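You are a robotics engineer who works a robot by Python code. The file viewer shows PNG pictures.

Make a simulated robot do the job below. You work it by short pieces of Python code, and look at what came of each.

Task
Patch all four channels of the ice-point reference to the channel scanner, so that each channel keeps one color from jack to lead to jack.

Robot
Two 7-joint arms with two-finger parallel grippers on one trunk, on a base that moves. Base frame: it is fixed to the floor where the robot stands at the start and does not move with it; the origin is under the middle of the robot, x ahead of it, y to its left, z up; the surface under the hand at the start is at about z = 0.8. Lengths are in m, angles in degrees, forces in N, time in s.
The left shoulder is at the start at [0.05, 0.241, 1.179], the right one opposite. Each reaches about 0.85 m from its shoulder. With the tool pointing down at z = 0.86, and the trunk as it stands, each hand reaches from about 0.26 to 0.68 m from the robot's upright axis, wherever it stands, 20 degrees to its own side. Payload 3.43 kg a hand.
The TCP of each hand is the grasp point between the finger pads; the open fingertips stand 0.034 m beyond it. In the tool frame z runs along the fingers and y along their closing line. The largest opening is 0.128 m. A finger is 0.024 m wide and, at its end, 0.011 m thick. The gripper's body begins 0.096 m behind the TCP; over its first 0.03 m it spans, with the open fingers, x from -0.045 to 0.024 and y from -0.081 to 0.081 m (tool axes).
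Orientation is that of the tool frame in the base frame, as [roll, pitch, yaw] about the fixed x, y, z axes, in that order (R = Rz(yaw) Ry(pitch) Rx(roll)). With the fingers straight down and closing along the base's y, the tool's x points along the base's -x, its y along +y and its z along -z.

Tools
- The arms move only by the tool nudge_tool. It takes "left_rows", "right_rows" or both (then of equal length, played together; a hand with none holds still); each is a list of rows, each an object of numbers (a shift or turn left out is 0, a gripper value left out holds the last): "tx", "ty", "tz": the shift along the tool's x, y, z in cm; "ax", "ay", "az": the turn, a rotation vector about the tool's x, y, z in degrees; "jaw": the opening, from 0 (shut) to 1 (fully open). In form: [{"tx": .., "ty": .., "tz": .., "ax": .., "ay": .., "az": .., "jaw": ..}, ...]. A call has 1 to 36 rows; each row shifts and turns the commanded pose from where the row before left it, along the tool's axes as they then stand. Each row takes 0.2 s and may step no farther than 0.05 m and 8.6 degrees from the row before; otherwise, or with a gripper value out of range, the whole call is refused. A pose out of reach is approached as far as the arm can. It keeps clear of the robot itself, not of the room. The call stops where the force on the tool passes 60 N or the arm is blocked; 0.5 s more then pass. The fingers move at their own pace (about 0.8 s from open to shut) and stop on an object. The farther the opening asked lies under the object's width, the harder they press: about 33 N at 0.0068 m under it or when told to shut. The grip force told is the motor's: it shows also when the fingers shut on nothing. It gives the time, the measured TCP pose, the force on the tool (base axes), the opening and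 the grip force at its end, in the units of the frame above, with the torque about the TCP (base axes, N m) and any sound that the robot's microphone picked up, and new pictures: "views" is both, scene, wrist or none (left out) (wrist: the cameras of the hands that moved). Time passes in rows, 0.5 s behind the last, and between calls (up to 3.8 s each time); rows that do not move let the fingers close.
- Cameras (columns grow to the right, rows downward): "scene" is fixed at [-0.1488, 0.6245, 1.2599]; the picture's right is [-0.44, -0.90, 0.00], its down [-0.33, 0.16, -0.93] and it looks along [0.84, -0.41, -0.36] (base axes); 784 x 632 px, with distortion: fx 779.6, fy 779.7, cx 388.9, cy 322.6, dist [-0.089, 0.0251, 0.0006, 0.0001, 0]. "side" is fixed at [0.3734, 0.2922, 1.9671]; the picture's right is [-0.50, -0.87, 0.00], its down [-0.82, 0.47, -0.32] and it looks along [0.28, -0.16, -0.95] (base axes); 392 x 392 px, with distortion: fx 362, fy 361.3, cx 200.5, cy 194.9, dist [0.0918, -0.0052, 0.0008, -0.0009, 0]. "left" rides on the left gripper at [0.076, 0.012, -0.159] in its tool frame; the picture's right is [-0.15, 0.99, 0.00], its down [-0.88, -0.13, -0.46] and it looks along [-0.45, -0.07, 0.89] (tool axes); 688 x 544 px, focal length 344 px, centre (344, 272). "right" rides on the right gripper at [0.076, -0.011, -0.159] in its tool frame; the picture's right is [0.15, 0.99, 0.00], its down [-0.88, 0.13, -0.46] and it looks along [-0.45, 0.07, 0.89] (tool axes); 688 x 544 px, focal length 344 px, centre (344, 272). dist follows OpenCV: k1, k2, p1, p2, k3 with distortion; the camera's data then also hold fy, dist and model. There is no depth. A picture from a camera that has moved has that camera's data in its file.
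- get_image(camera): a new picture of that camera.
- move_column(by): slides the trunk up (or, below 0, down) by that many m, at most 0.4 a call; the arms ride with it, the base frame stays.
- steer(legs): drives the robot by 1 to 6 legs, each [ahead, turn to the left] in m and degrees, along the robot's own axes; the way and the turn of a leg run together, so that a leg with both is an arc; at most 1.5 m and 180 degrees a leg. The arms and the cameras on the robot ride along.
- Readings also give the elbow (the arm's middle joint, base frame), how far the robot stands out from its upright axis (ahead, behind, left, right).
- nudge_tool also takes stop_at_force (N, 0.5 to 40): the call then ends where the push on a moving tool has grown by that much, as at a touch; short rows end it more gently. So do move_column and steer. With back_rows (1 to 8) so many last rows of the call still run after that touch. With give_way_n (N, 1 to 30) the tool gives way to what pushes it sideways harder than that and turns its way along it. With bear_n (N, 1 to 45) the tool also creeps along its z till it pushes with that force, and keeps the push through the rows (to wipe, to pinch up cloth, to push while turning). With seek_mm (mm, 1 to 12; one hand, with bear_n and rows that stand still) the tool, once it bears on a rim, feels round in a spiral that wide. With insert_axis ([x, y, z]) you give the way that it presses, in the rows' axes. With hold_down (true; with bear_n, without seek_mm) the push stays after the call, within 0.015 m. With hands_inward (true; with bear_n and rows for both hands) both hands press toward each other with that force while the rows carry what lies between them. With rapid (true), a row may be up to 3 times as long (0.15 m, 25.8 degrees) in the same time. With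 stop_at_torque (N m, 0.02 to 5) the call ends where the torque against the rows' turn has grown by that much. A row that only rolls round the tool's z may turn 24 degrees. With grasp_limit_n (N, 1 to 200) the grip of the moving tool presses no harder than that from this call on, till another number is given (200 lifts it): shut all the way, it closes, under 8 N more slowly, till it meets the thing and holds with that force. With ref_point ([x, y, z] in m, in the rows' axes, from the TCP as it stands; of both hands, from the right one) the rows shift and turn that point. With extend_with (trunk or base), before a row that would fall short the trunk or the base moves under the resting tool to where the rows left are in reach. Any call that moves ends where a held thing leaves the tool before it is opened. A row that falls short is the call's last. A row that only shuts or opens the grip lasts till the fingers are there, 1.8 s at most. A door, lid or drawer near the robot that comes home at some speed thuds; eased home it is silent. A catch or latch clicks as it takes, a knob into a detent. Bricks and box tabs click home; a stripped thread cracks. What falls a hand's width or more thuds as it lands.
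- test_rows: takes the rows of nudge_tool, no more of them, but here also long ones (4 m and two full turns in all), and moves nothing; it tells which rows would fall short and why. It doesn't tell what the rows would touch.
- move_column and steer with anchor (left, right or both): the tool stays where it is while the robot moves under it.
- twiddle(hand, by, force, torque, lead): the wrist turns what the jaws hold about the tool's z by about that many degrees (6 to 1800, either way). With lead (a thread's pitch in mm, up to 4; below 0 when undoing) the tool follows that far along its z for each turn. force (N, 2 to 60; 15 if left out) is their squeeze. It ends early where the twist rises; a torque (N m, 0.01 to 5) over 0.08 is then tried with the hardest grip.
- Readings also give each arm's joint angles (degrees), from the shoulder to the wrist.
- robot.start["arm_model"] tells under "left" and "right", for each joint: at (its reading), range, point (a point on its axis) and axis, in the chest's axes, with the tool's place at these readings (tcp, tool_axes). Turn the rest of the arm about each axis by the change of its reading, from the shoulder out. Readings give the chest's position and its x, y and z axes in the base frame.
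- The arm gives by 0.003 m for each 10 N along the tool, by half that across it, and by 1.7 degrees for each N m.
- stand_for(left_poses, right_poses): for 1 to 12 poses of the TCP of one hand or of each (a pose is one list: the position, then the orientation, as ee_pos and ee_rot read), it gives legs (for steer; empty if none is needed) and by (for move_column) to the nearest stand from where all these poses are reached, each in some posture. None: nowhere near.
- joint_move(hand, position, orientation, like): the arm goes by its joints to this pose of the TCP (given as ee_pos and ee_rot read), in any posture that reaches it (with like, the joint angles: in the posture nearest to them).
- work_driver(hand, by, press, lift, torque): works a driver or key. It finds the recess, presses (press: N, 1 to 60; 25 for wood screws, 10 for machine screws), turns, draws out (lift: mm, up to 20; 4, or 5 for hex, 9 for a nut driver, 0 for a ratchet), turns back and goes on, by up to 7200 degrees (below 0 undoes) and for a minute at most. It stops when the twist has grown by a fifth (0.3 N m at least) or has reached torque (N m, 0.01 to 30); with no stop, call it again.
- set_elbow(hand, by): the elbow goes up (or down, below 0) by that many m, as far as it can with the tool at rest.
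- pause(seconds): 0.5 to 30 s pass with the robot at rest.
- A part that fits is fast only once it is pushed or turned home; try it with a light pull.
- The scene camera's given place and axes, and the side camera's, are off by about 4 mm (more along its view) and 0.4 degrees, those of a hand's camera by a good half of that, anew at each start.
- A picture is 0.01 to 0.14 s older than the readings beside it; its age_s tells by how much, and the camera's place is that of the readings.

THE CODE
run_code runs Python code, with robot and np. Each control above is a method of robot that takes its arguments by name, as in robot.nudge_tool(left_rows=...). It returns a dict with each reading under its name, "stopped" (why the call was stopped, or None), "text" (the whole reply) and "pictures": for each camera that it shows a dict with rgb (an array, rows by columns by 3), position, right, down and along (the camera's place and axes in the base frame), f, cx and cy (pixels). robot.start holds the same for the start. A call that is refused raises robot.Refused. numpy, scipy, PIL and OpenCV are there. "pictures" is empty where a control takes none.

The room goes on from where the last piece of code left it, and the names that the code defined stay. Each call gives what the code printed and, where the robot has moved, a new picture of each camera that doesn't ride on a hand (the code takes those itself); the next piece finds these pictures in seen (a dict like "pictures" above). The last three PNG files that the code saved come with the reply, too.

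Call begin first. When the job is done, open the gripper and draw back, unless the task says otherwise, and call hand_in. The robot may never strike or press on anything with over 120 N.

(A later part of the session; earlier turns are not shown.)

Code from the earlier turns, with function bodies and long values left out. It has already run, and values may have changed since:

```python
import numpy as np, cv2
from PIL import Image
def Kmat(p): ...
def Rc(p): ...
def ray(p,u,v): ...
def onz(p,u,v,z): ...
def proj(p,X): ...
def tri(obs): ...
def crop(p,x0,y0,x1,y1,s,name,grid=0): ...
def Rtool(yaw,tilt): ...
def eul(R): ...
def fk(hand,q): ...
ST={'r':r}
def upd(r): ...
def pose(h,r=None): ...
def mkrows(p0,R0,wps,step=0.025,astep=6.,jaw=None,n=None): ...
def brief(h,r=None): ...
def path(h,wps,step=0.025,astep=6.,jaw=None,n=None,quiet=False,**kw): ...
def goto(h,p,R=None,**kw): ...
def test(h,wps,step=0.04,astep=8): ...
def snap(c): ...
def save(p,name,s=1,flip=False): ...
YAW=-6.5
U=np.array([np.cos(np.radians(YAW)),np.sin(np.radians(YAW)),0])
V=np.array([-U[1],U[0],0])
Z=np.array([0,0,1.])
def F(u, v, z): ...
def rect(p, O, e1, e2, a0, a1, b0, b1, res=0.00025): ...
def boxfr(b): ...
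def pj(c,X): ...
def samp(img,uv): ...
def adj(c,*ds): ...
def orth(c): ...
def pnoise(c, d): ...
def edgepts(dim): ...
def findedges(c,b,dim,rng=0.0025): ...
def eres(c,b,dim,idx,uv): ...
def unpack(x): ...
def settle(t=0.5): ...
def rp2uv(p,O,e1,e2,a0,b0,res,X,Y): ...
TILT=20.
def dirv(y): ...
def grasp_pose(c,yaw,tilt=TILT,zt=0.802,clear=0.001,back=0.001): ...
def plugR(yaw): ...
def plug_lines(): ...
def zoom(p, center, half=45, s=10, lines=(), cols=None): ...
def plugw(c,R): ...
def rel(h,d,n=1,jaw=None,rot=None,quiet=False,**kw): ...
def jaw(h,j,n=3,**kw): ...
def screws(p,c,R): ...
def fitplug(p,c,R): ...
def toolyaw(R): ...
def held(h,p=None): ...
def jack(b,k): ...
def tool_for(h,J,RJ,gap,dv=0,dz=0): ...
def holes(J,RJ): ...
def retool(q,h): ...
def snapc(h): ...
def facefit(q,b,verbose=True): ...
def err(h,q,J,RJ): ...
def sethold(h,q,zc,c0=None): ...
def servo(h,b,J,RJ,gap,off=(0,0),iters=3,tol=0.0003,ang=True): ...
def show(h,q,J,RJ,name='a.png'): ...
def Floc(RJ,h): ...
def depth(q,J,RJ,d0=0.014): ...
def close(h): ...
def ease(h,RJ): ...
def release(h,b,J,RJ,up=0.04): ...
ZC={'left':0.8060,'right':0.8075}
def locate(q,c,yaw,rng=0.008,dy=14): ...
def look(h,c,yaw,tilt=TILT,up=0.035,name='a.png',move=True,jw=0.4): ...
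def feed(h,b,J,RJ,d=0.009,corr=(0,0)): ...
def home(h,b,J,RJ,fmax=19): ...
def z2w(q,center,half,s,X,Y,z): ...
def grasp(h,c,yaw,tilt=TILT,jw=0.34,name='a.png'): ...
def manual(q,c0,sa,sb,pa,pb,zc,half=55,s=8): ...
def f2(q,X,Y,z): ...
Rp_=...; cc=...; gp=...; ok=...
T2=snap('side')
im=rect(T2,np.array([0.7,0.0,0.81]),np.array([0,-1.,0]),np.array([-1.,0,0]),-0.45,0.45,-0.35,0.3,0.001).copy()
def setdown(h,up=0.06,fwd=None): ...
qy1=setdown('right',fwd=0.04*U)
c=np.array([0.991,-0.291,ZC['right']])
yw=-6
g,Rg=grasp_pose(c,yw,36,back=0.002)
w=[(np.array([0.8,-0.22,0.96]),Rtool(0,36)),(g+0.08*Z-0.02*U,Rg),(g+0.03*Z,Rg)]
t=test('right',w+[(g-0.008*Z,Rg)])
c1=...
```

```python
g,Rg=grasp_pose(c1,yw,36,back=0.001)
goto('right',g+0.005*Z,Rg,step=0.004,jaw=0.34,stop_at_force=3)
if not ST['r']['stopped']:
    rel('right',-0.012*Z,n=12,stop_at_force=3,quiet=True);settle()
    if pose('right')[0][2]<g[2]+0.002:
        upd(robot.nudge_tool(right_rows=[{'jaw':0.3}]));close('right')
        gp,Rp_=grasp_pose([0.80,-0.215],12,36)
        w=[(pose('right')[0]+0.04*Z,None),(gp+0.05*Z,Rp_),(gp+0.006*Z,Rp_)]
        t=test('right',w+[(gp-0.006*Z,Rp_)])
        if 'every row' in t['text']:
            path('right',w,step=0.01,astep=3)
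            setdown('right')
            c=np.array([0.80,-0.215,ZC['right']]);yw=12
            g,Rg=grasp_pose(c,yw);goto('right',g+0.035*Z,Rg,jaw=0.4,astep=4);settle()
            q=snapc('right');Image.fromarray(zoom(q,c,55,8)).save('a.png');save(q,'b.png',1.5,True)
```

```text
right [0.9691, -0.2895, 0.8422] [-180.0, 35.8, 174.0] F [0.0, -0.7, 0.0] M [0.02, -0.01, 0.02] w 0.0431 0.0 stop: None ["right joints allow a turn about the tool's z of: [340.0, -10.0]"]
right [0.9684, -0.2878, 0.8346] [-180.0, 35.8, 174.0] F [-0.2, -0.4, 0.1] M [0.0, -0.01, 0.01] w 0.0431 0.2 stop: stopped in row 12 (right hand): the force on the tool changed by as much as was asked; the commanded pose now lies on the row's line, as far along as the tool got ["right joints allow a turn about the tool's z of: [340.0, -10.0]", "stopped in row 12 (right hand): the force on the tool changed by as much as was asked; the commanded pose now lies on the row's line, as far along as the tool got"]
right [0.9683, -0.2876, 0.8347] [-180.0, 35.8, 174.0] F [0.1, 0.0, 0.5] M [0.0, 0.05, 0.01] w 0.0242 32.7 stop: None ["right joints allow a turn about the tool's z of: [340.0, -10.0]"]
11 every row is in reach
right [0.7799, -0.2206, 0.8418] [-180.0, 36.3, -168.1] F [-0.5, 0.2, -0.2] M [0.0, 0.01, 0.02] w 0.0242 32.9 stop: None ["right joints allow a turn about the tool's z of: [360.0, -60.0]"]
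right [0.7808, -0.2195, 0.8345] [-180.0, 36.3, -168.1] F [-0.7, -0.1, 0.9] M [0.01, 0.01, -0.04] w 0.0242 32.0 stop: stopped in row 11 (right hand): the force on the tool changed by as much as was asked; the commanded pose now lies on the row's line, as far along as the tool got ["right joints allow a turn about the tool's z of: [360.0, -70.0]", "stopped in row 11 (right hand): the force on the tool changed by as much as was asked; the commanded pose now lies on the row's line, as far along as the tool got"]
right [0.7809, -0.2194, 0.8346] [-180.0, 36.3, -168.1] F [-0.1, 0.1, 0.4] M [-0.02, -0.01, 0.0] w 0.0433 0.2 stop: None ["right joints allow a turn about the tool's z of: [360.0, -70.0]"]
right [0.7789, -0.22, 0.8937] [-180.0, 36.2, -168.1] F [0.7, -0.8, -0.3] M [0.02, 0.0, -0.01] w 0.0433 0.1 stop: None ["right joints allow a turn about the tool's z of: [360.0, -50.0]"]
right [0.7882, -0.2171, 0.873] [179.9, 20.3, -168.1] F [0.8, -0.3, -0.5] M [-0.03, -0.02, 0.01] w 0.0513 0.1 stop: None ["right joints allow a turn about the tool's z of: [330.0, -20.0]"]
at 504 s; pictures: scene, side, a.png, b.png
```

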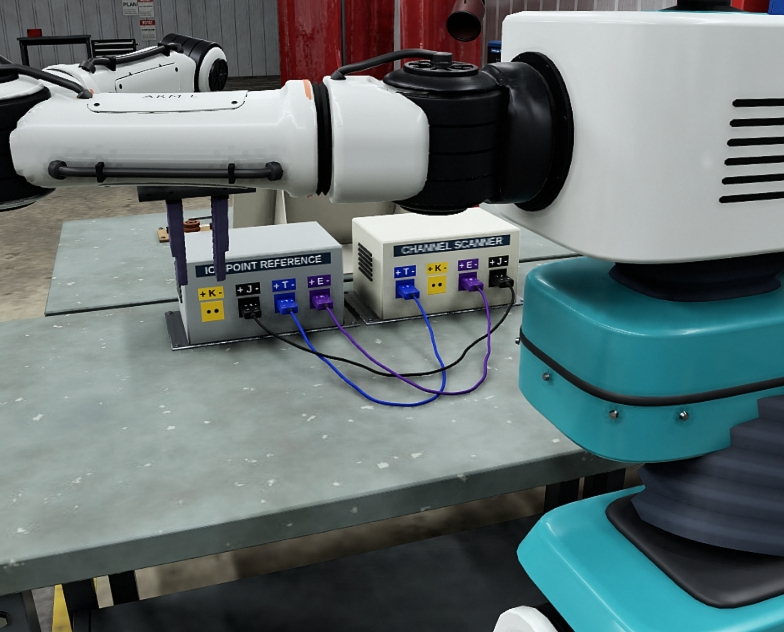

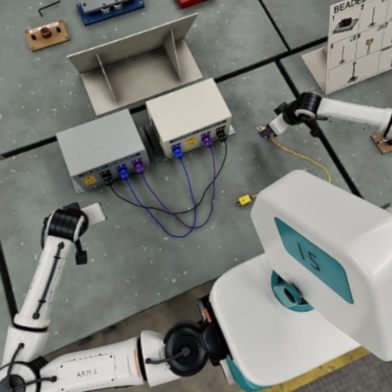

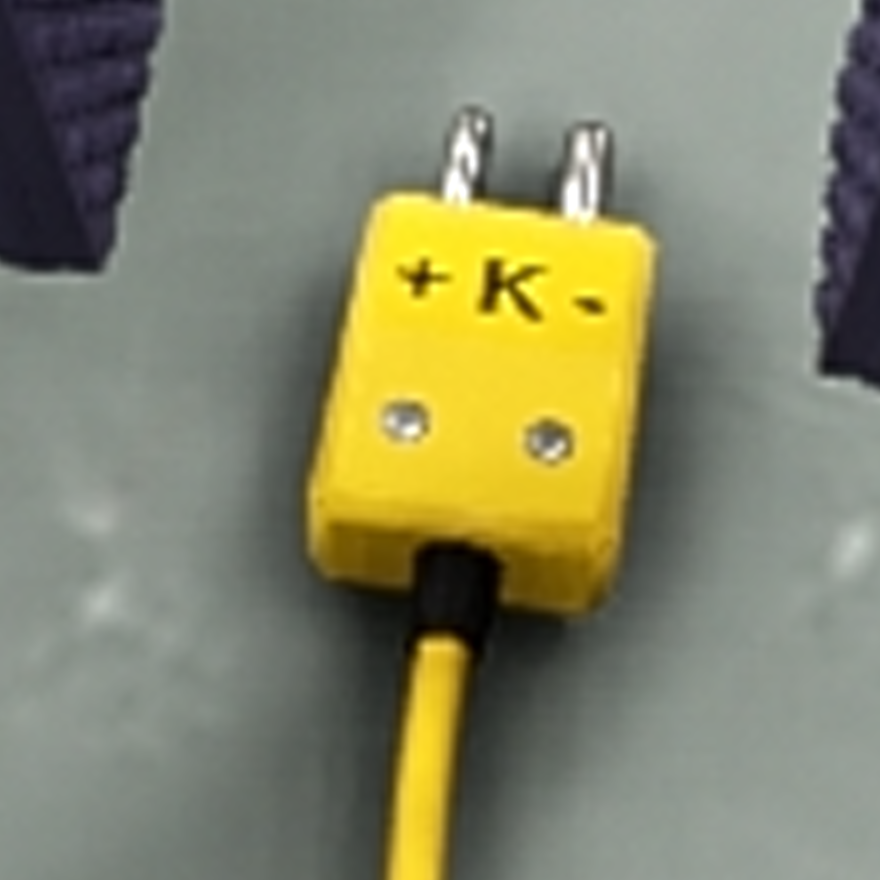

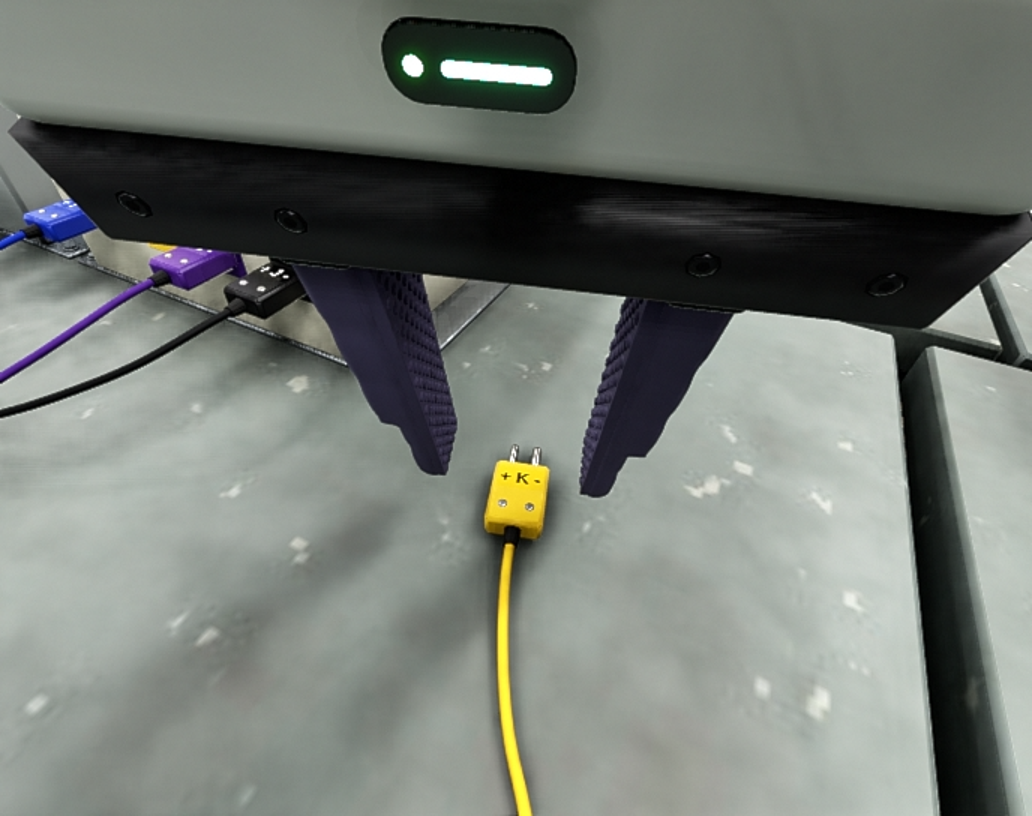

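```python
def screws(p,c,R):
    O=c+R@np.array([-0.008,0,0.0066]); res=0.0001
    im=rect(p,O,-R[:,1],-R[:,0],-0.0105,0.0105,-0.006,0.006,res).astype(float)
    bg=np.median(im.reshape(-1,3),0); k=np.argmin(bg) if bg.min()<120 else 2
    g=cv2.GaussianBlur(im,(0,0),3)
    if bg[0]>bg[2]+50 and bg[1]>bg[2]+50:   # yellow: loss of yellowness
        yl=(g[...,0]+g[...,1])/2-g[...,2]; d=np.median(yl)-yl; top=0.7
    else: d=g[...,k]-bg[k]; top=0.45
    yy,xx=np.mgrid[-25:26,-25:26];ker=((xx**2+yy**2)<=19**2).astype(float)
    s=cv2.filter2D(np.clip(d,0,top*d.max()),-1,ker,borderType=cv2.BORDER_CONSTANT);out=[]
    for x0,x1 in((0,105),(105,210)):
        ss=s[:,x0:x1];w=np.clip(ss-0.9*ss.max(),0,None);Y,X=np.mgrid[:ss.shape[0],x0:x1][:,:,:ss.shape[1]]
        out.append(O-R[:,1]*(-0.0105+res*(w*X).sum()/w.sum())-R[:,0]*(-0.006+res*(w*Y).sum()/w.sum()))
    return out
c,yw=manual(q,c,(405,420),(549,440),(472,112),(590,126),ZC['right'])
pg=grasp('right',c,yw,jw=0.32)
if pg is not None:
    J,RJ=jack('sc','K')
    t1,R1=tool_for('right',J,RJ,0.012)
    p0,R0=pose('right')
    w=[(p0+0.06*Z,R0),(np.array([0.79,-0.15,0.97]),Rtool(10,TILT)),(t1-0.02*U+0.08*Z,R1),(t1-0.015*U+0.03*Z,R1)]
    t=test('right',w+[(t1,R1),tool_for('right',J,RJ,-0.035)])
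    if 'every row' in t['text']:
        path('right',w,step=0.01,astep=4);settle()
        save(snapc('right'),'b.png',1.5,True)
```

```text
[ 0.8051 -0.2172  0.8075] 12.105946446071057 0.040962251981557896 0.011795050686321517 -0.4907129349841301
refit [0.7 2.1 0. ] 11.85 -0.3
right [0.7927, -0.2188, 0.8448] [180.0, 20.0, -168.1] F [-0.4, -0.9, -0.3] M [-0.01, -0.01, 0.0] w 0.0412 0.0 stop: None ["right joints allow a turn about the tool's z of: [330.0, -20.0]"]
right [0.7925, -0.2182, 0.8361] [180.0, 20.0, -168.1] F [-0.4, 0.1, 0.6] M [0.03, 0.01, -0.02] w 0.0412 0.1 stop: stopped in row 12 (right hand): the force on the tool changed by as much as was asked; the commanded pose now lies on the row's line, as far along as the tool got ["right joints allow a turn about the tool's z of: [330.0, -20.0]", "stopped in row 12 (right hand): the force on the tool changed by as much as was asked; the commanded pose now lies on the row's line, as far along as the tool got"]
touch: cam tcp [ 0.7915 -0.2189  0.8351] [ 0.7926 -0.2182  0.8361]
right [0.7932, -0.2184, 0.8374] [180.0, 20.0, -168.1] F [-0.5, -0.4, 0.6] M [0.0, -0.03, -0.03] w 0.024 32.8 stop: None ["right joints allow a turn about the tool's z of: [330.0, -20.0]"]
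hold [-1.37 -0.48 30.82] screws 11.9 0.47
16 every row is in reach
right [0.8056, 0.0525, 0.9135] [179.8, 20.0, 173.4] F [-1.3, -1.1, -0.6] M [0.0, 0.02, 0.04] w 0.024 32.9 stop: None ["right joints allow a turn about the tool's z of: [300.0, -70.0]"]
at 524 s; pictures: scene, side, a.png, b.png
```

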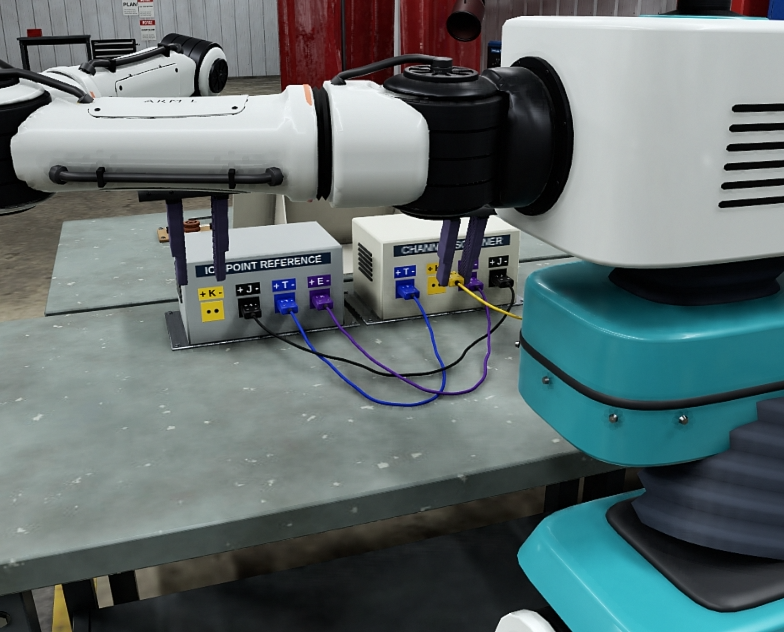

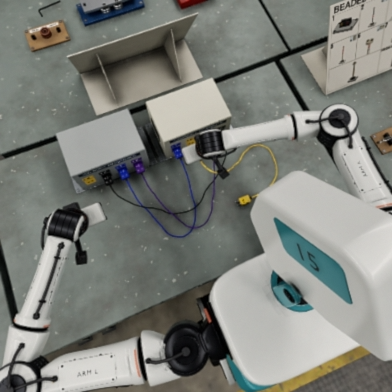

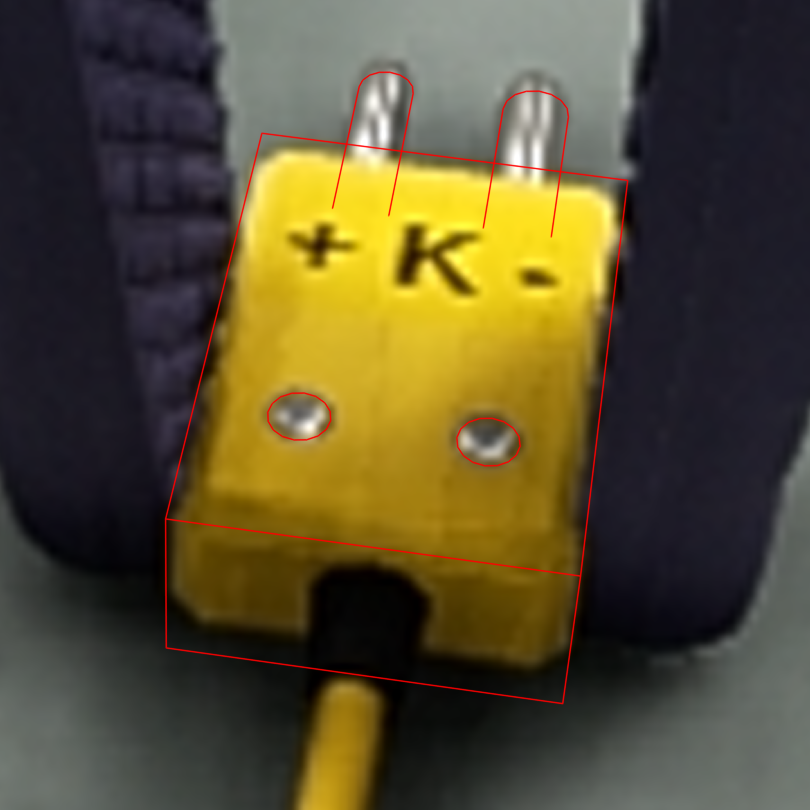

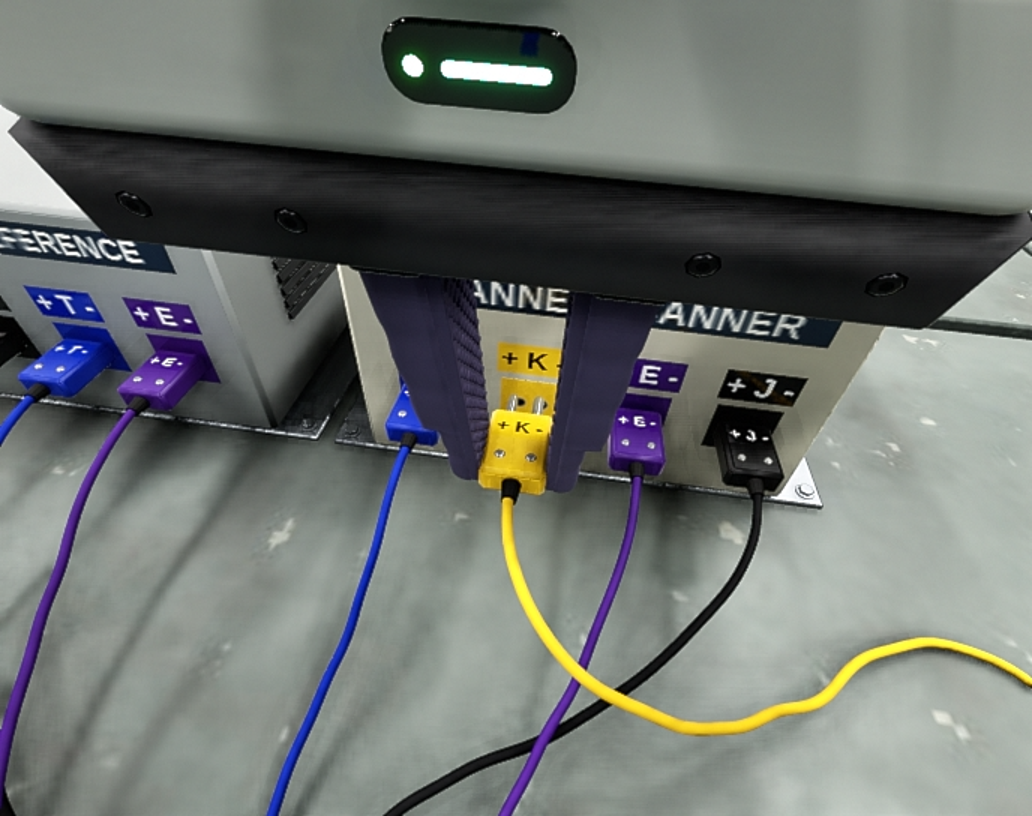

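```python
goto('right',t1,R1,step=0.008,stop_at_force=6);settle()
q=servo('right','sc',J,RJ,0.003,iters=3,tol=0.0005);show('right',q,J,RJ,'b.png')
e,a=err('right',q,J,RJ)
if np.abs(e[1:]).max()<0.001:
    q,e,f=feed('right','sc',J,RJ,corr=(-e[1],-e[2]))
    if e[0]>0.003: q,e,f=home('right','sc',J,RJ)
```

```text
right [0.8212, 0.0511, 0.8841] [179.8, 20.0, 173.3] F [1.5, 0.5, 0.2] M [0.01, 0.03, 0.01] w 0.024 32.7 stop: None ["right joints allow a turn about the tool's z of: [300.0, -70.0]"]
fit [-1.22  0.8  -0.61] [-0.07  0.03  0.02] inl 73 / 84
tip u,v,z mm [-12.75   0.24  -1.78] roll,pitch,yaw [0.12 0.1  0.09]
fit [-0.66  1.04  0.31] [-0.   -0.   -0.01] inl 72 / 81
tip u,v,z mm [-2.85 -0.41 -0.15] roll,pitch,yaw [0.19 0.04 0.1 ]
tip u,v,z mm [-2.85 -0.41 -0.15] roll,pitch,yaw [0.19 0.04 0.1 ]
right [0.8372, 0.0491, 0.8845] [179.8, 19.8, 173.4] F [-2.8, 1.2, 0.2] M [0.02, 0.13, 0.02] w 0.024 33.1 stop: None ["right joints allow a turn about the tool's z of: [310.0, -60.0]"]
F uvz [-3.1  0.4 -0.7] M [-0.   0.1  0. ]
fit [ 0.06 -0.02  0.1 ] [-0.06  0.05  0.02] inl 74 / 85
tip u,v,z mm [ 3.71 -0.05  0.19] roll,pitch,yaw [0.2  0.27 0.17]
tip [ 7.25 -0.06  0.18] F [-2.3  0.2  0.5] pitch 0.24
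tip [ 8.37 -0.04  0.21] F [-5.4 -0.6  0.6] pitch 0.39
tip [9.65 0.02 0.19] F [-9.6 -0.9  1.4] pitch 0.67
tip [10.29  0.02  0.14] F [-12.5  -1.4   2. ] pitch 0.9
tip [14.16  0.07  0.16] F [-9.  -1.7 -1.4] pitch 0.82
tip [14.17  0.08  0.12] F [-15.1  -2.5   0.2] pitch 1.17
tip [14.23  0.12  0.07] F [-22.   -3.2   1.2] pitch 1.38
right [0.848, 0.0471, 0.8849] [179.9, 18.6, 173.4] F [-20.2, -0.3, 0.4] M [0.0, 0.38, -0.15] w 0.024 32.6 stop: None ["right joints allow a turn about the tool's z of: [310.0, -60.0]"]
plug depth mm 15.28 v 0.23 screws 12.07 0.9
at 539 s; pictures: scene, side, b.png, a.png
```

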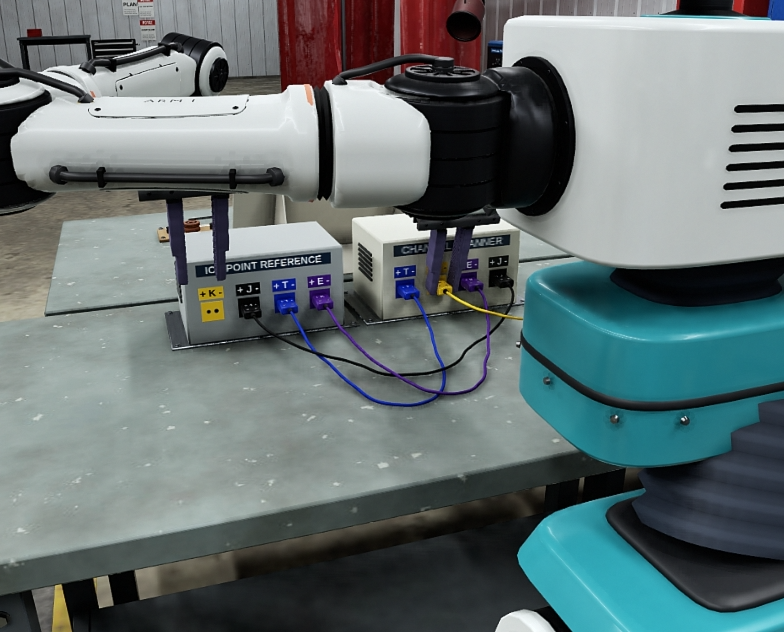

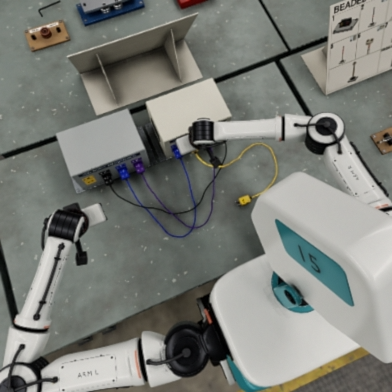

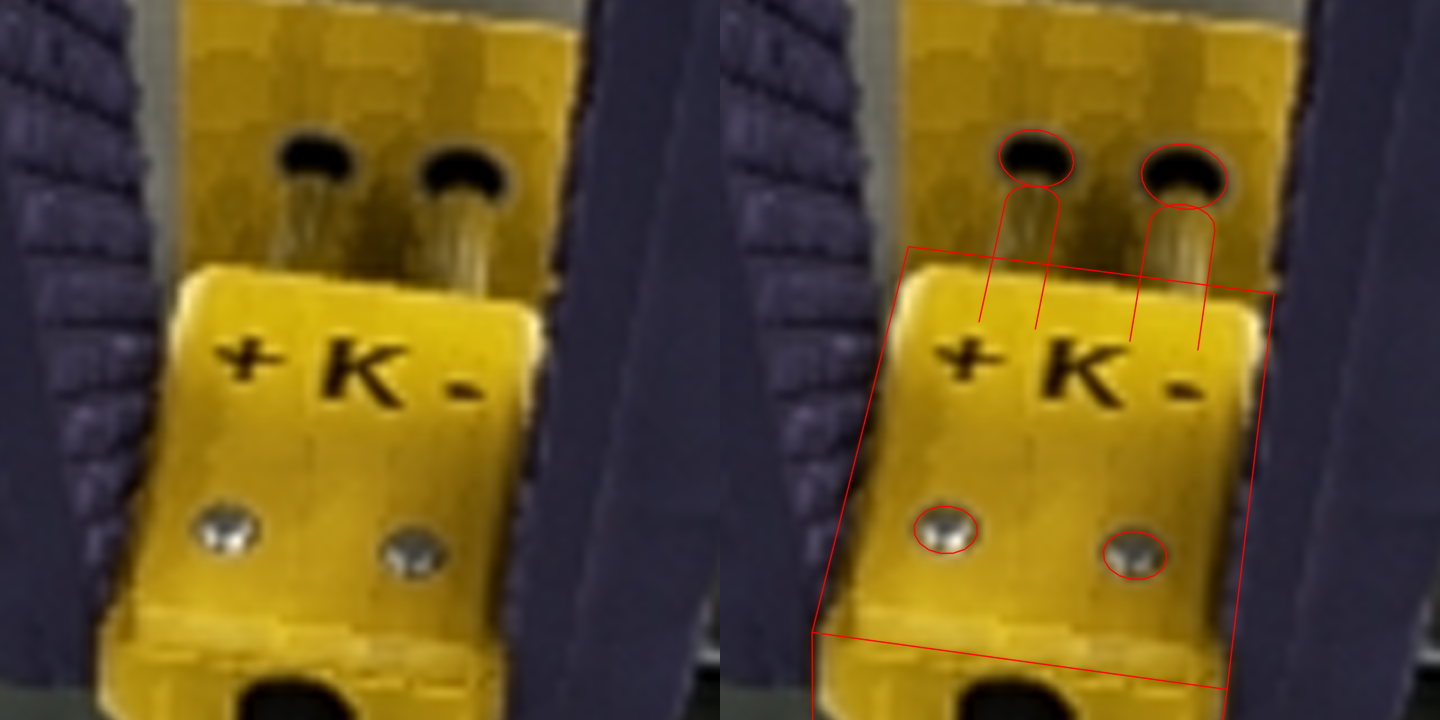

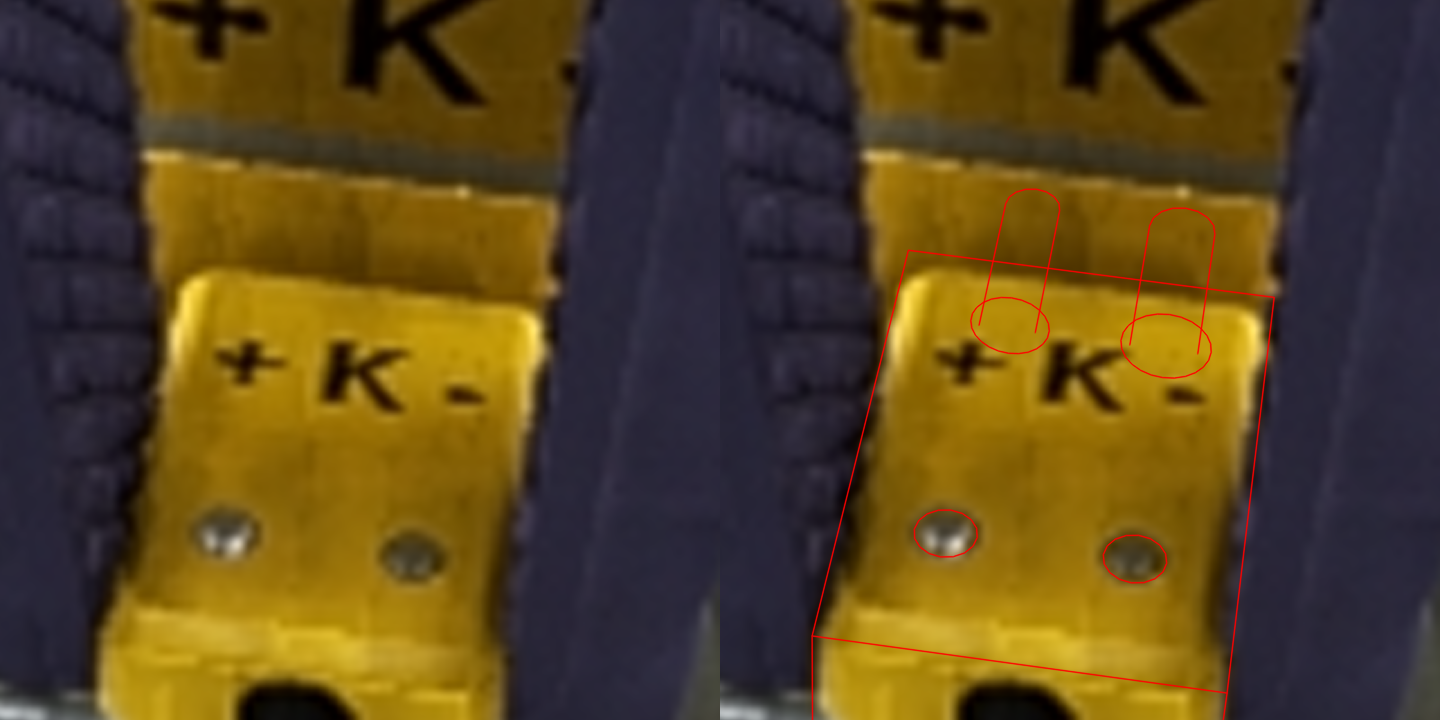

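```python
q=release('right','sc',J,RJ)
rel('right',0.04*Z-0.03*U,n=4)
c=np.array([0.621,-0.026,ZC['right']]);yw=55
g,Rg=grasp_pose(c,yw)
t=test('right',[(g+0.09*Z,Rg),(g,Rg)])
if 'every row' in t['text']:
    goto('right',g+0.09*Z,Rg,jaw=0.4,astep=5);goto('right',g+0.035*Z,Rg);settle()
    q=snapc('right');Image.fromarray(zoom(q,c,55,8)).save('a.png')
    for cc,yy in(([0.68,0.36],50),([0.64,0.33],55),([0.60,0.31],55),([0.56,0.28],60)):
        gp,Rp_=grasp_pose(cc,yy);print(cc)
        test('right',[(g+0.14*Z,Rg),(gp+0.1*Z,Rp_),(gp-0.005*Z,Rp_)])
        gp,Rp_=grasp_pose(cc,yy+15)
        test('left',[(gp+0.1*Z,Rp_),(gp-0.005*Z,Rp_)])
```

```text
F uvz [-2.   2.6 -3.4] M [0.05 0.13 0.06]
right [0.8479, 0.0458, 0.8853] [179.9, 20.3, 173.6] F [0.5, 0.3, -0.1] M [0.03, -0.01, 0.0] w 0.0342 0.2 stop: None ["right joints allow a turn about the tool's z of: [310.0, -60.0]"]
plug depth mm 14.34 v -0.05 screws 12.0 0.7
right [0.8395, 0.0482, 0.9256] [179.9, 20.2, 173.6] F [0.1, 0.2, -1.0] M [-0.01, -0.01, 0.01] w 0.0342 0.0 stop: None ["right joints allow a turn about the tool's z of: [310.0, -60.0]"]
plug depth mm 14.43 v 0.01 screws 11.87 0.3
right [0.8107, 0.0514, 0.9673] [179.9, 20.3, 173.5] F [0.5, 0.1, 0.1] M [0.05, 0.0, 0.02] w 0.0342 0.2 stop: None ["right joints allow a turn about the tool's z of: [300.0, -60.0]"]
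11 every row is in reach
right [0.6133, -0.0359, 0.9292] [179.6, 20.1, -125.0] F [0.2, 0.2, -0.1] M [-0.06, 0.06, 0.0] w 0.0513 0.0 stop: None ["right joints allow a turn about the tool's z of: [330.0, -10.0]"]
right [0.6125, -0.0354, 0.8746] [-179.8, 19.6, -125.3] F [-0.7, 0.6, 0.6] M [-0.01, 0.0, 0.0] w 0.0513 0.1 stop: None ["right joints allow a turn about the tool's z of: [340.0, -20.0]"]
[0.68, 0.36]
16 right hand would fall short: row 13, 16 (row 13: the arm would meet the robot's body; short by 0.039 m and 0.0 degrees; no clear posture reaches the last pose from here; it does with the tool turned by [15.0, 1.0, 4.0] degrees about the base axes; with extend_with the robot looks for a place from which the rows are in reach)
12 every row is in reach
[0.64, 0.33]
15 right hand would fall short: row 12, 15 (row 12: the arm would meet the robot's body; short by 0.006 m and 0.0 degrees; no clear posture reaches the last pose from here; it does with the tool turned by [8.0, 12.0, 5.0] degrees about the base axes; with extend_with the robot looks for a place from which the rows are in reach)
13 every row is in reach
[0.6, 0.31]
15 every row is in reach
13 every row is in reach
[0.56, 0.28]
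14 every row is in reach
14 left hand would fall short: row 12, 13, 14 (row 12: joint 3, 7 at its end (1 is at the shoulder); short by 0.013 m and 0.0 degrees; another posture of the arm reaches the last pose; with extend_with the robot looks for a place from which the rows are in reach)
at 554 s; pictures: scene, side, a.png
```

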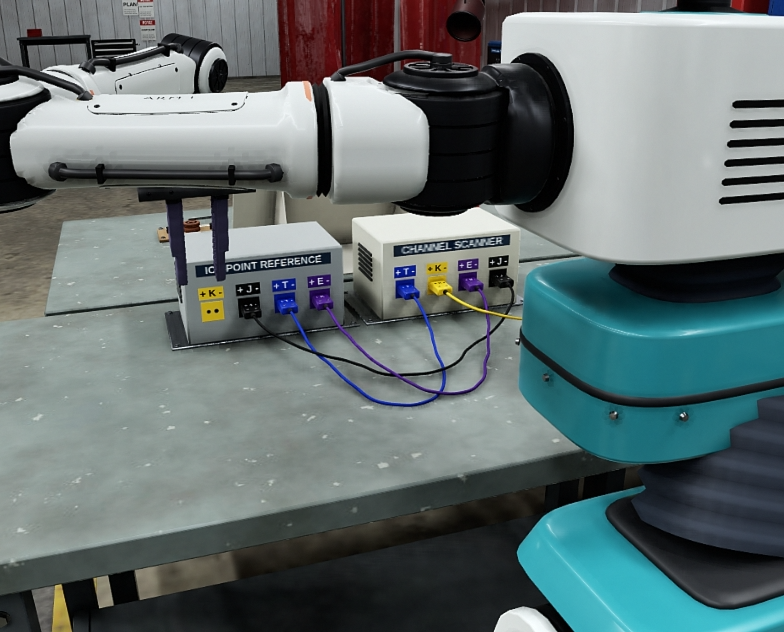

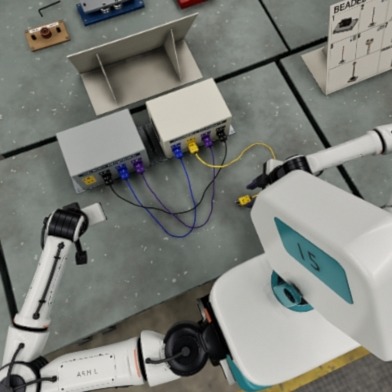

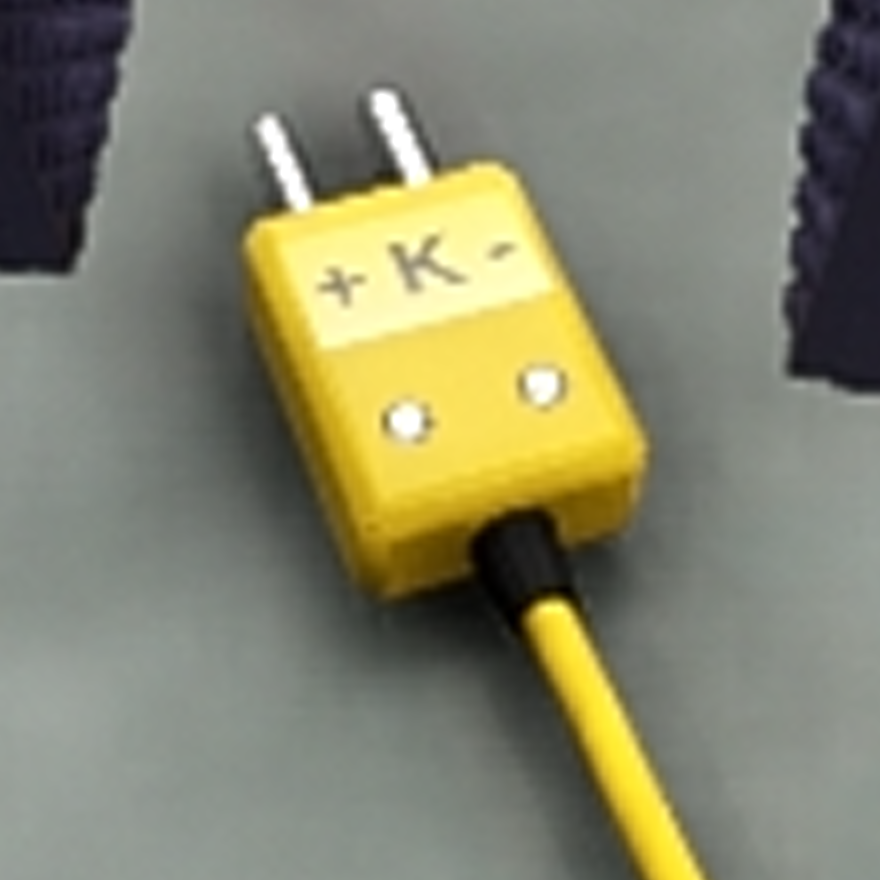

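```python
c,yw=manual(q,c,(407,421),(542,385),(265,119),(382,93),ZC['right'])
goto('left',[0.74,0.58,1.0],Rtool(YAW,TILT))
gp,Rp_=grasp_pose([0.605,0.315],50)
for yy in(yw,yw-6,yw-12):
    g,Rg=grasp_pose(c,yy);print(yy)
    test('right',[(g+0.02*Z,Rg),(g-0.006*Z,Rg),(g+0.06*Z,Rg),(np.array([0.60,0.10,0.98]),Rtool(60,TILT)),(gp+0.1*Z,Rp_),(gp-0.005*Z,Rp_)])
print(ST['r']['right_joint angles'])
```

```text
[ 0.624  -0.0202  0.8075] 81.75637326087138 0.040669913968960705 0.01183166293041277 0.8414361044325361
left [0.7399, 0.5779, 1.0018] [-179.6, 20.0, 173.8] F [0.1, -0.2, 0.0] M [0.01, 0.02, -0.01] w 0.0341 0.2 stop: None ["left joints allow a turn about the tool's z of: [180.0, -160.0]"]
81.75637326087138
20 right hand would fall short: row 3, 4, 7, 16, 20 (row 3: joint 7 at its end (1 is at the shoulder); short by 0.004 m and 6.0 degrees; the last pose is in reach with the trunk moved by -0.05 m; with extend_with the robot looks for a place from which the rows are in reach)
75.75637326087138
19 right hand would fall short: row 3, 6, 15 (row 3: joint 7 at its end (1 is at the shoulder); short by 0.005 m and 6.0 degrees; the last pose is in reach with the trunk moved by -0.05 m; with extend_with the robot looks for a place from which the rows are in reach)
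69.75637326087138
18 right hand would fall short: row 5, 14 (row 5: joint 3, 7 at its end (1 is at the shoulder); short by 0.022 m and 0.0 degrees; the last pose is in reach with the trunk moved by -0.05 m; with extend_with the robot looks for a place from which the rows are in reach)
[88.3, 50.0, -106.1, 131.4, -111.1, 59.7, -154.9]
at 556 s; pictures: scene, side
```

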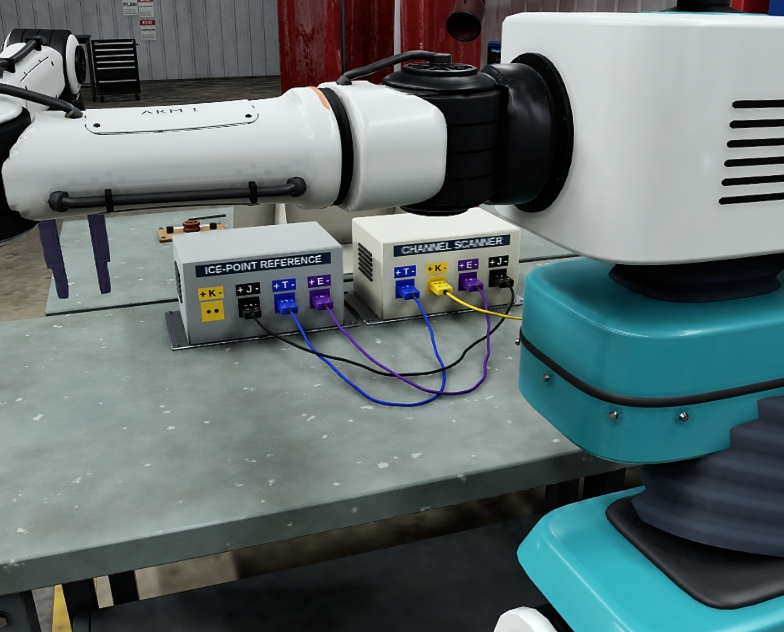

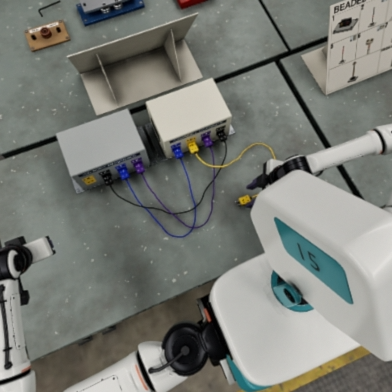

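```python
r=upd(robot.set_elbow(hand='right',by=-0.05));brief('right');print(r['right_joint angles'],r['right_elbow'])
gp,Rp_=grasp_pose([0.60,0.305],50)
for yy in(yw,yw-6,yw-12):
    g,Rg=grasp_pose(c,yy);print(yy)
    test('right',[(g+0.02*Z,Rg),(g-0.004*Z,Rg),(g+0.015*Z,Rg),(g+0.06*Z+0.03*V,Rtool(55,TILT)),(np.array([0.59,0.12,0.96]),Rtool(50,TILT)),(gp+0.06*Z,Rp_),(gp-0.005*Z,Rp_)])
```

```text
right [0.6132, -0.037, 0.8741] [-179.8, 19.6, -125.3] F [0.1, -0.4, -0.4] M [-0.01, 0.0, 0.01] w 0.0513 0.0 stop: None []
[73.9, 51.4, -89.7, 131.5, -112.7, 69.1, -159.0] [0.4688, -0.3842, 1.1148]
81.75637326087138
21 right hand would fall short: row 3, 4, 19 (row 3: joint 7 at its end (1 is at the shoulder); short by 0.004 m and 6.0 degrees; another posture of the arm reaches the last pose; with extend_with the robot looks for a place from which the rows are in reach)
75.75637326087138
19 right hand would fall short: row 3, 17 (row 3: joint 7 at its end (1 is at the shoulder); short by 0.005 m and 6.0 degrees; another posture of the arm reaches the last pose; with extend_with the robot looks for a place from which the rows are in reach)
69.75637326087138
17 right hand would fall short: row 15 (row 15: the arm would meet the robot's body; short by 0.012 m and 0.0 degrees; another posture of the arm reaches the last pose; with extend_with the robot looks for a place from which the rows are in reach)
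at 557 s; pictures: scene, side
```

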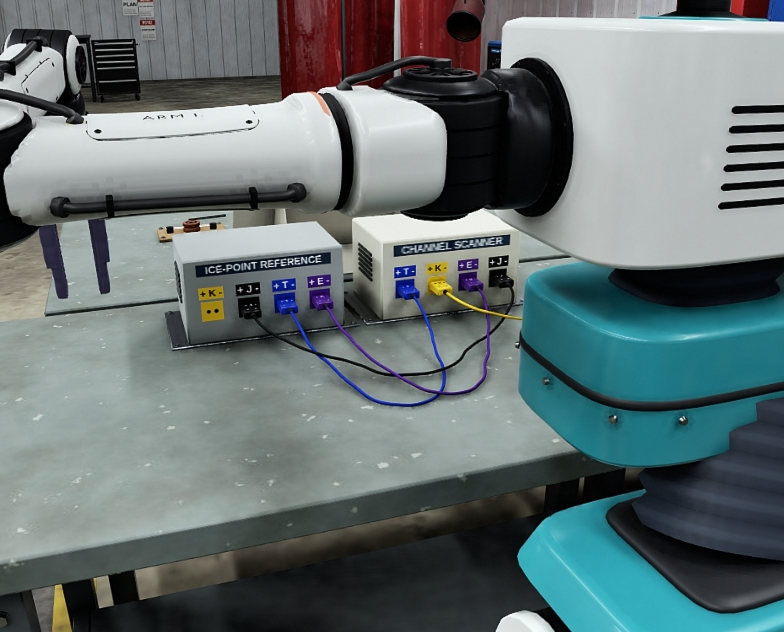

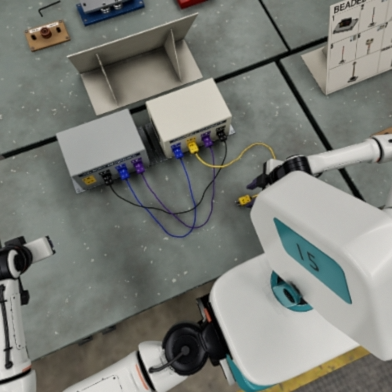

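```python
r=upd(robot.set_elbow(hand='right',by=0.12));brief('right');print(r['right_joint angles'],r['right_elbow'])
for yy in(yw-6,yw-10,yw-14):
    g,Rg=grasp_pose(c,yy);print(yy)
    test('right',[(g+0.02*Z,Rg),(g-0.004*Z,Rg),(g+0.015*Z,Rg),(g+0.06*Z+0.03*V,Rtool(55,TILT)),(np.array([0.59,0.12,0.96]),Rtool(50,TILT)),(gp+0.06*Z,Rp_),(gp-0.005*Z,Rp_)])
```

```text
right [0.6131, -0.0368, 0.8741] [-179.8, 19.6, -125.3] F [0.2, 0.4, -0.4] M [0.0, -0.03, 0.05] w 0.0513 0.1 stop: None []
[106.5, 44.1, -125.7, 131.5, -108.5, 46.8, -149.1] [0.4968, -0.3592, 1.2247]
75.75637326087138
19 right hand would fall short: row 3, 17 (row 3: joint 7 at its end (1 is at the shoulder); short by 0.005 m and 6.0 degrees; another posture of the arm reaches the last pose; with extend_with the robot looks for a place from which the rows are in reach)
71.75637326087138
19 right hand would fall short: row 17 (row 17: the arm would meet the robot's body; short by 0.021 m and 0.0 degrees; another posture of the arm reaches the last pose; with extend_with the robot looks for a place from which the rows are in reach)
67.75637326087138
17 every row is in reach
at 559 s; pictures: scene, side
```

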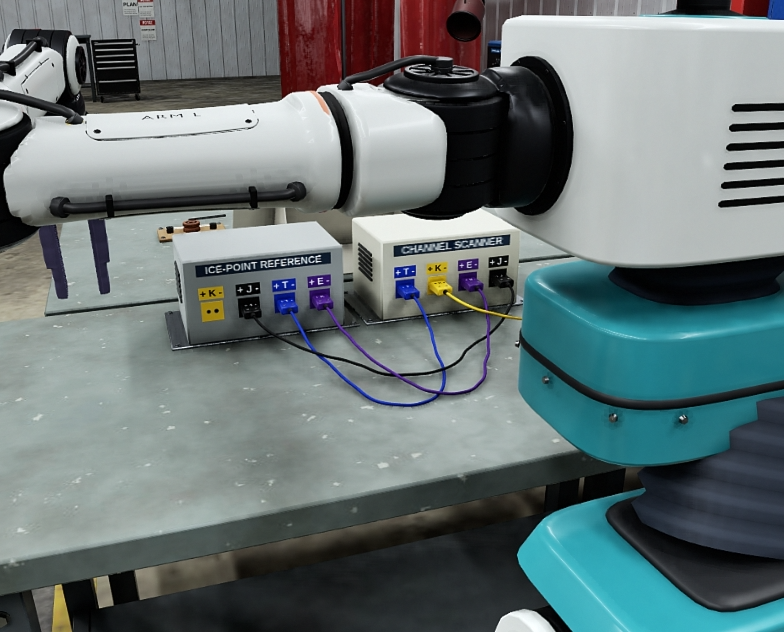

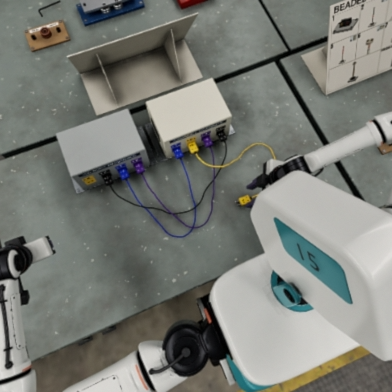

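```python
g,Rg=grasp_pose(c,70)
goto('right',g+0.025*Z,Rg,jaw=0.4,astep=4);settle()
goto('right',g+0.005*Z,Rg,step=0.004,stop_at_force=3)
if not ST['r']['stopped']:
    rel('right',-0.012*Z,n=12,stop_at_force=3,quiet=True);settle()
    if pose('right')[0][2]<g[2]+0.002:
        upd(robot.nudge_tool(right_rows=[{'jaw':j} for j in (0.36,0.33,0.3,0.28)]));close('right')
        qq=snapc('right')
        path('right',[(g+0.015*Z,Rg),(g+0.06*Z+0.03*V,Rtool(55,TILT))],step=0.01,astep=4);settle()
        q=snapc('right')
        Image.fromarray(np.hstack([zoom(k,k['tp']+k['tR'][:,2]*0.03,45,8) for k in(qq,q)])).save('a.png')
        for cc in([0.60,0.305],[0.59,0.295],[0.58,0.29]):
            gp,Rp_=grasp_pose(cc,50)
            test('right',[(np.array([0.58,0.12,0.96]),Rtool(50,TILT)),(gp+0.05*Z,Rp_),(gp-0.005*Z,Rp_)])
            for yy in(50,65,80):
                g2,R2=grasp_pose(cc,yy);test('left',[(g2+0.1*Z,R2),(g2-0.005*Z,R2)])
```

```text
right [0.6193, -0.031, 0.8638] [-179.9, 20.4, -109.9] F [0.3, 0.1, 0.1] M [0.02, 0.02, 0.03] w 0.0513 0.1 stop: None ["right joints allow a turn about the tool's z of: [350.0, 0.0]"]
right [0.6202, -0.0321, 0.8446] [-180.0, 20.2, -110.5] F [0.5, -0.3, -0.3] M [-0.01, -0.04, 0.02] w 0.0513 0.0 stop: None ["right joints allow a turn about the tool's z of: [350.0, 0.0]"]
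right [0.6195, -0.0327, 0.837] [-180.0, 20.1, -110.4] F [-0.6, -0.1, 0.5] M [-0.04, -0.01, -0.01] w 0.0513 0.0 stop: stopped in row 12 (right hand): the force on the tool changed by as much as was asked; the commanded pose now lies on the row's line, as far along as the tool got ["right joints allow a turn about the tool's z of: [350.0, 0.0]", "stopped in row 12 (right hand): the force on the tool changed by as much as was asked; the commanded pose now lies on the row's line, as far along as the tool got"]
right [0.6196, -0.0325, 0.837] [-180.0, 20.1, -110.4] F [1.0, -0.8, 0.3] M [0.03, 0.01, -0.02] w 0.0241 32.9 stop: None ["right joints allow a turn about the tool's z of: [350.0, 0.0]"]
right [0.6242, -0.0022, 0.8992] [-180.0, 19.6, -124.7] F [0.0, 0.6, -0.6] M [-0.01, 0.04, 0.02] w 0.0241 32.7 stop: None ["right joints allow a turn about the tool's z of: [330.0, -30.0]"]
11 every row is in reach
12 left hand would fall short: row 7, 8, 9 (row 7: joint 4 at its end (1 is at the shoulder); short by 0.025 m and 4.0 degrees; another posture of the arm reaches the last pose; with extend_with the robot looks for a place from which the rows are in reach)
12 every row is in reach
14 left hand would fall short: row 12, 13, 14 (row 12: joint 3, 7 at its end (1 is at the shoulder); short by 0.019 m and 0.0 degrees; another posture of the arm reaches the last pose; with extend_with the robot looks for a place from which the rows are in reach)
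11 every row is in reach
12 left hand would fall short: row 6, 7, 8, 9 (row 6: joint 4 at its end (1 is at the shoulder); short by 0.011 m and 2.0 degrees; another posture of the arm reaches the last pose; with extend_with the robot looks for a place from which the rows are in reach)
12 every row is in reach
14 left hand would fall short: row 12, 13, 14 (row 12: joint 3, 7 at its end (1 is at the shoulder); short by 0.023 m and 0.0 degrees; another posture of the arm reaches the last pose; with extend_with the robot looks for a place from which the rows are in reach)
11 every row is in reach
12 left hand would fall short: row 6, 7, 8, 9 (row 6: joint 4 at its end (1 is at the shoulder); short by 0.028 m and 4.0 degrees; another posture of the arm reaches the last pose; with extend_with the robot looks for a place from which the rows are in reach)
12 left hand would fall short: row 7, 8 (row 7: joint 4 at its end (1 is at the shoulder); short by 0.03 m and 6.0 degrees; another posture of the arm reaches the last pose; with extend_with the robot looks for a place from which the rows are in reach)
14 left hand would fall short: row 12, 13, 14 (row 12: joint 3, 7 at its end (1 is at the shoulder); short by 0.025 m and 0.0 degrees; another posture of the arm reaches the last pose; with extend_with the robot looks for a place from which the rows are in reach)
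at 577 s; pictures: scene, side, a.png
```

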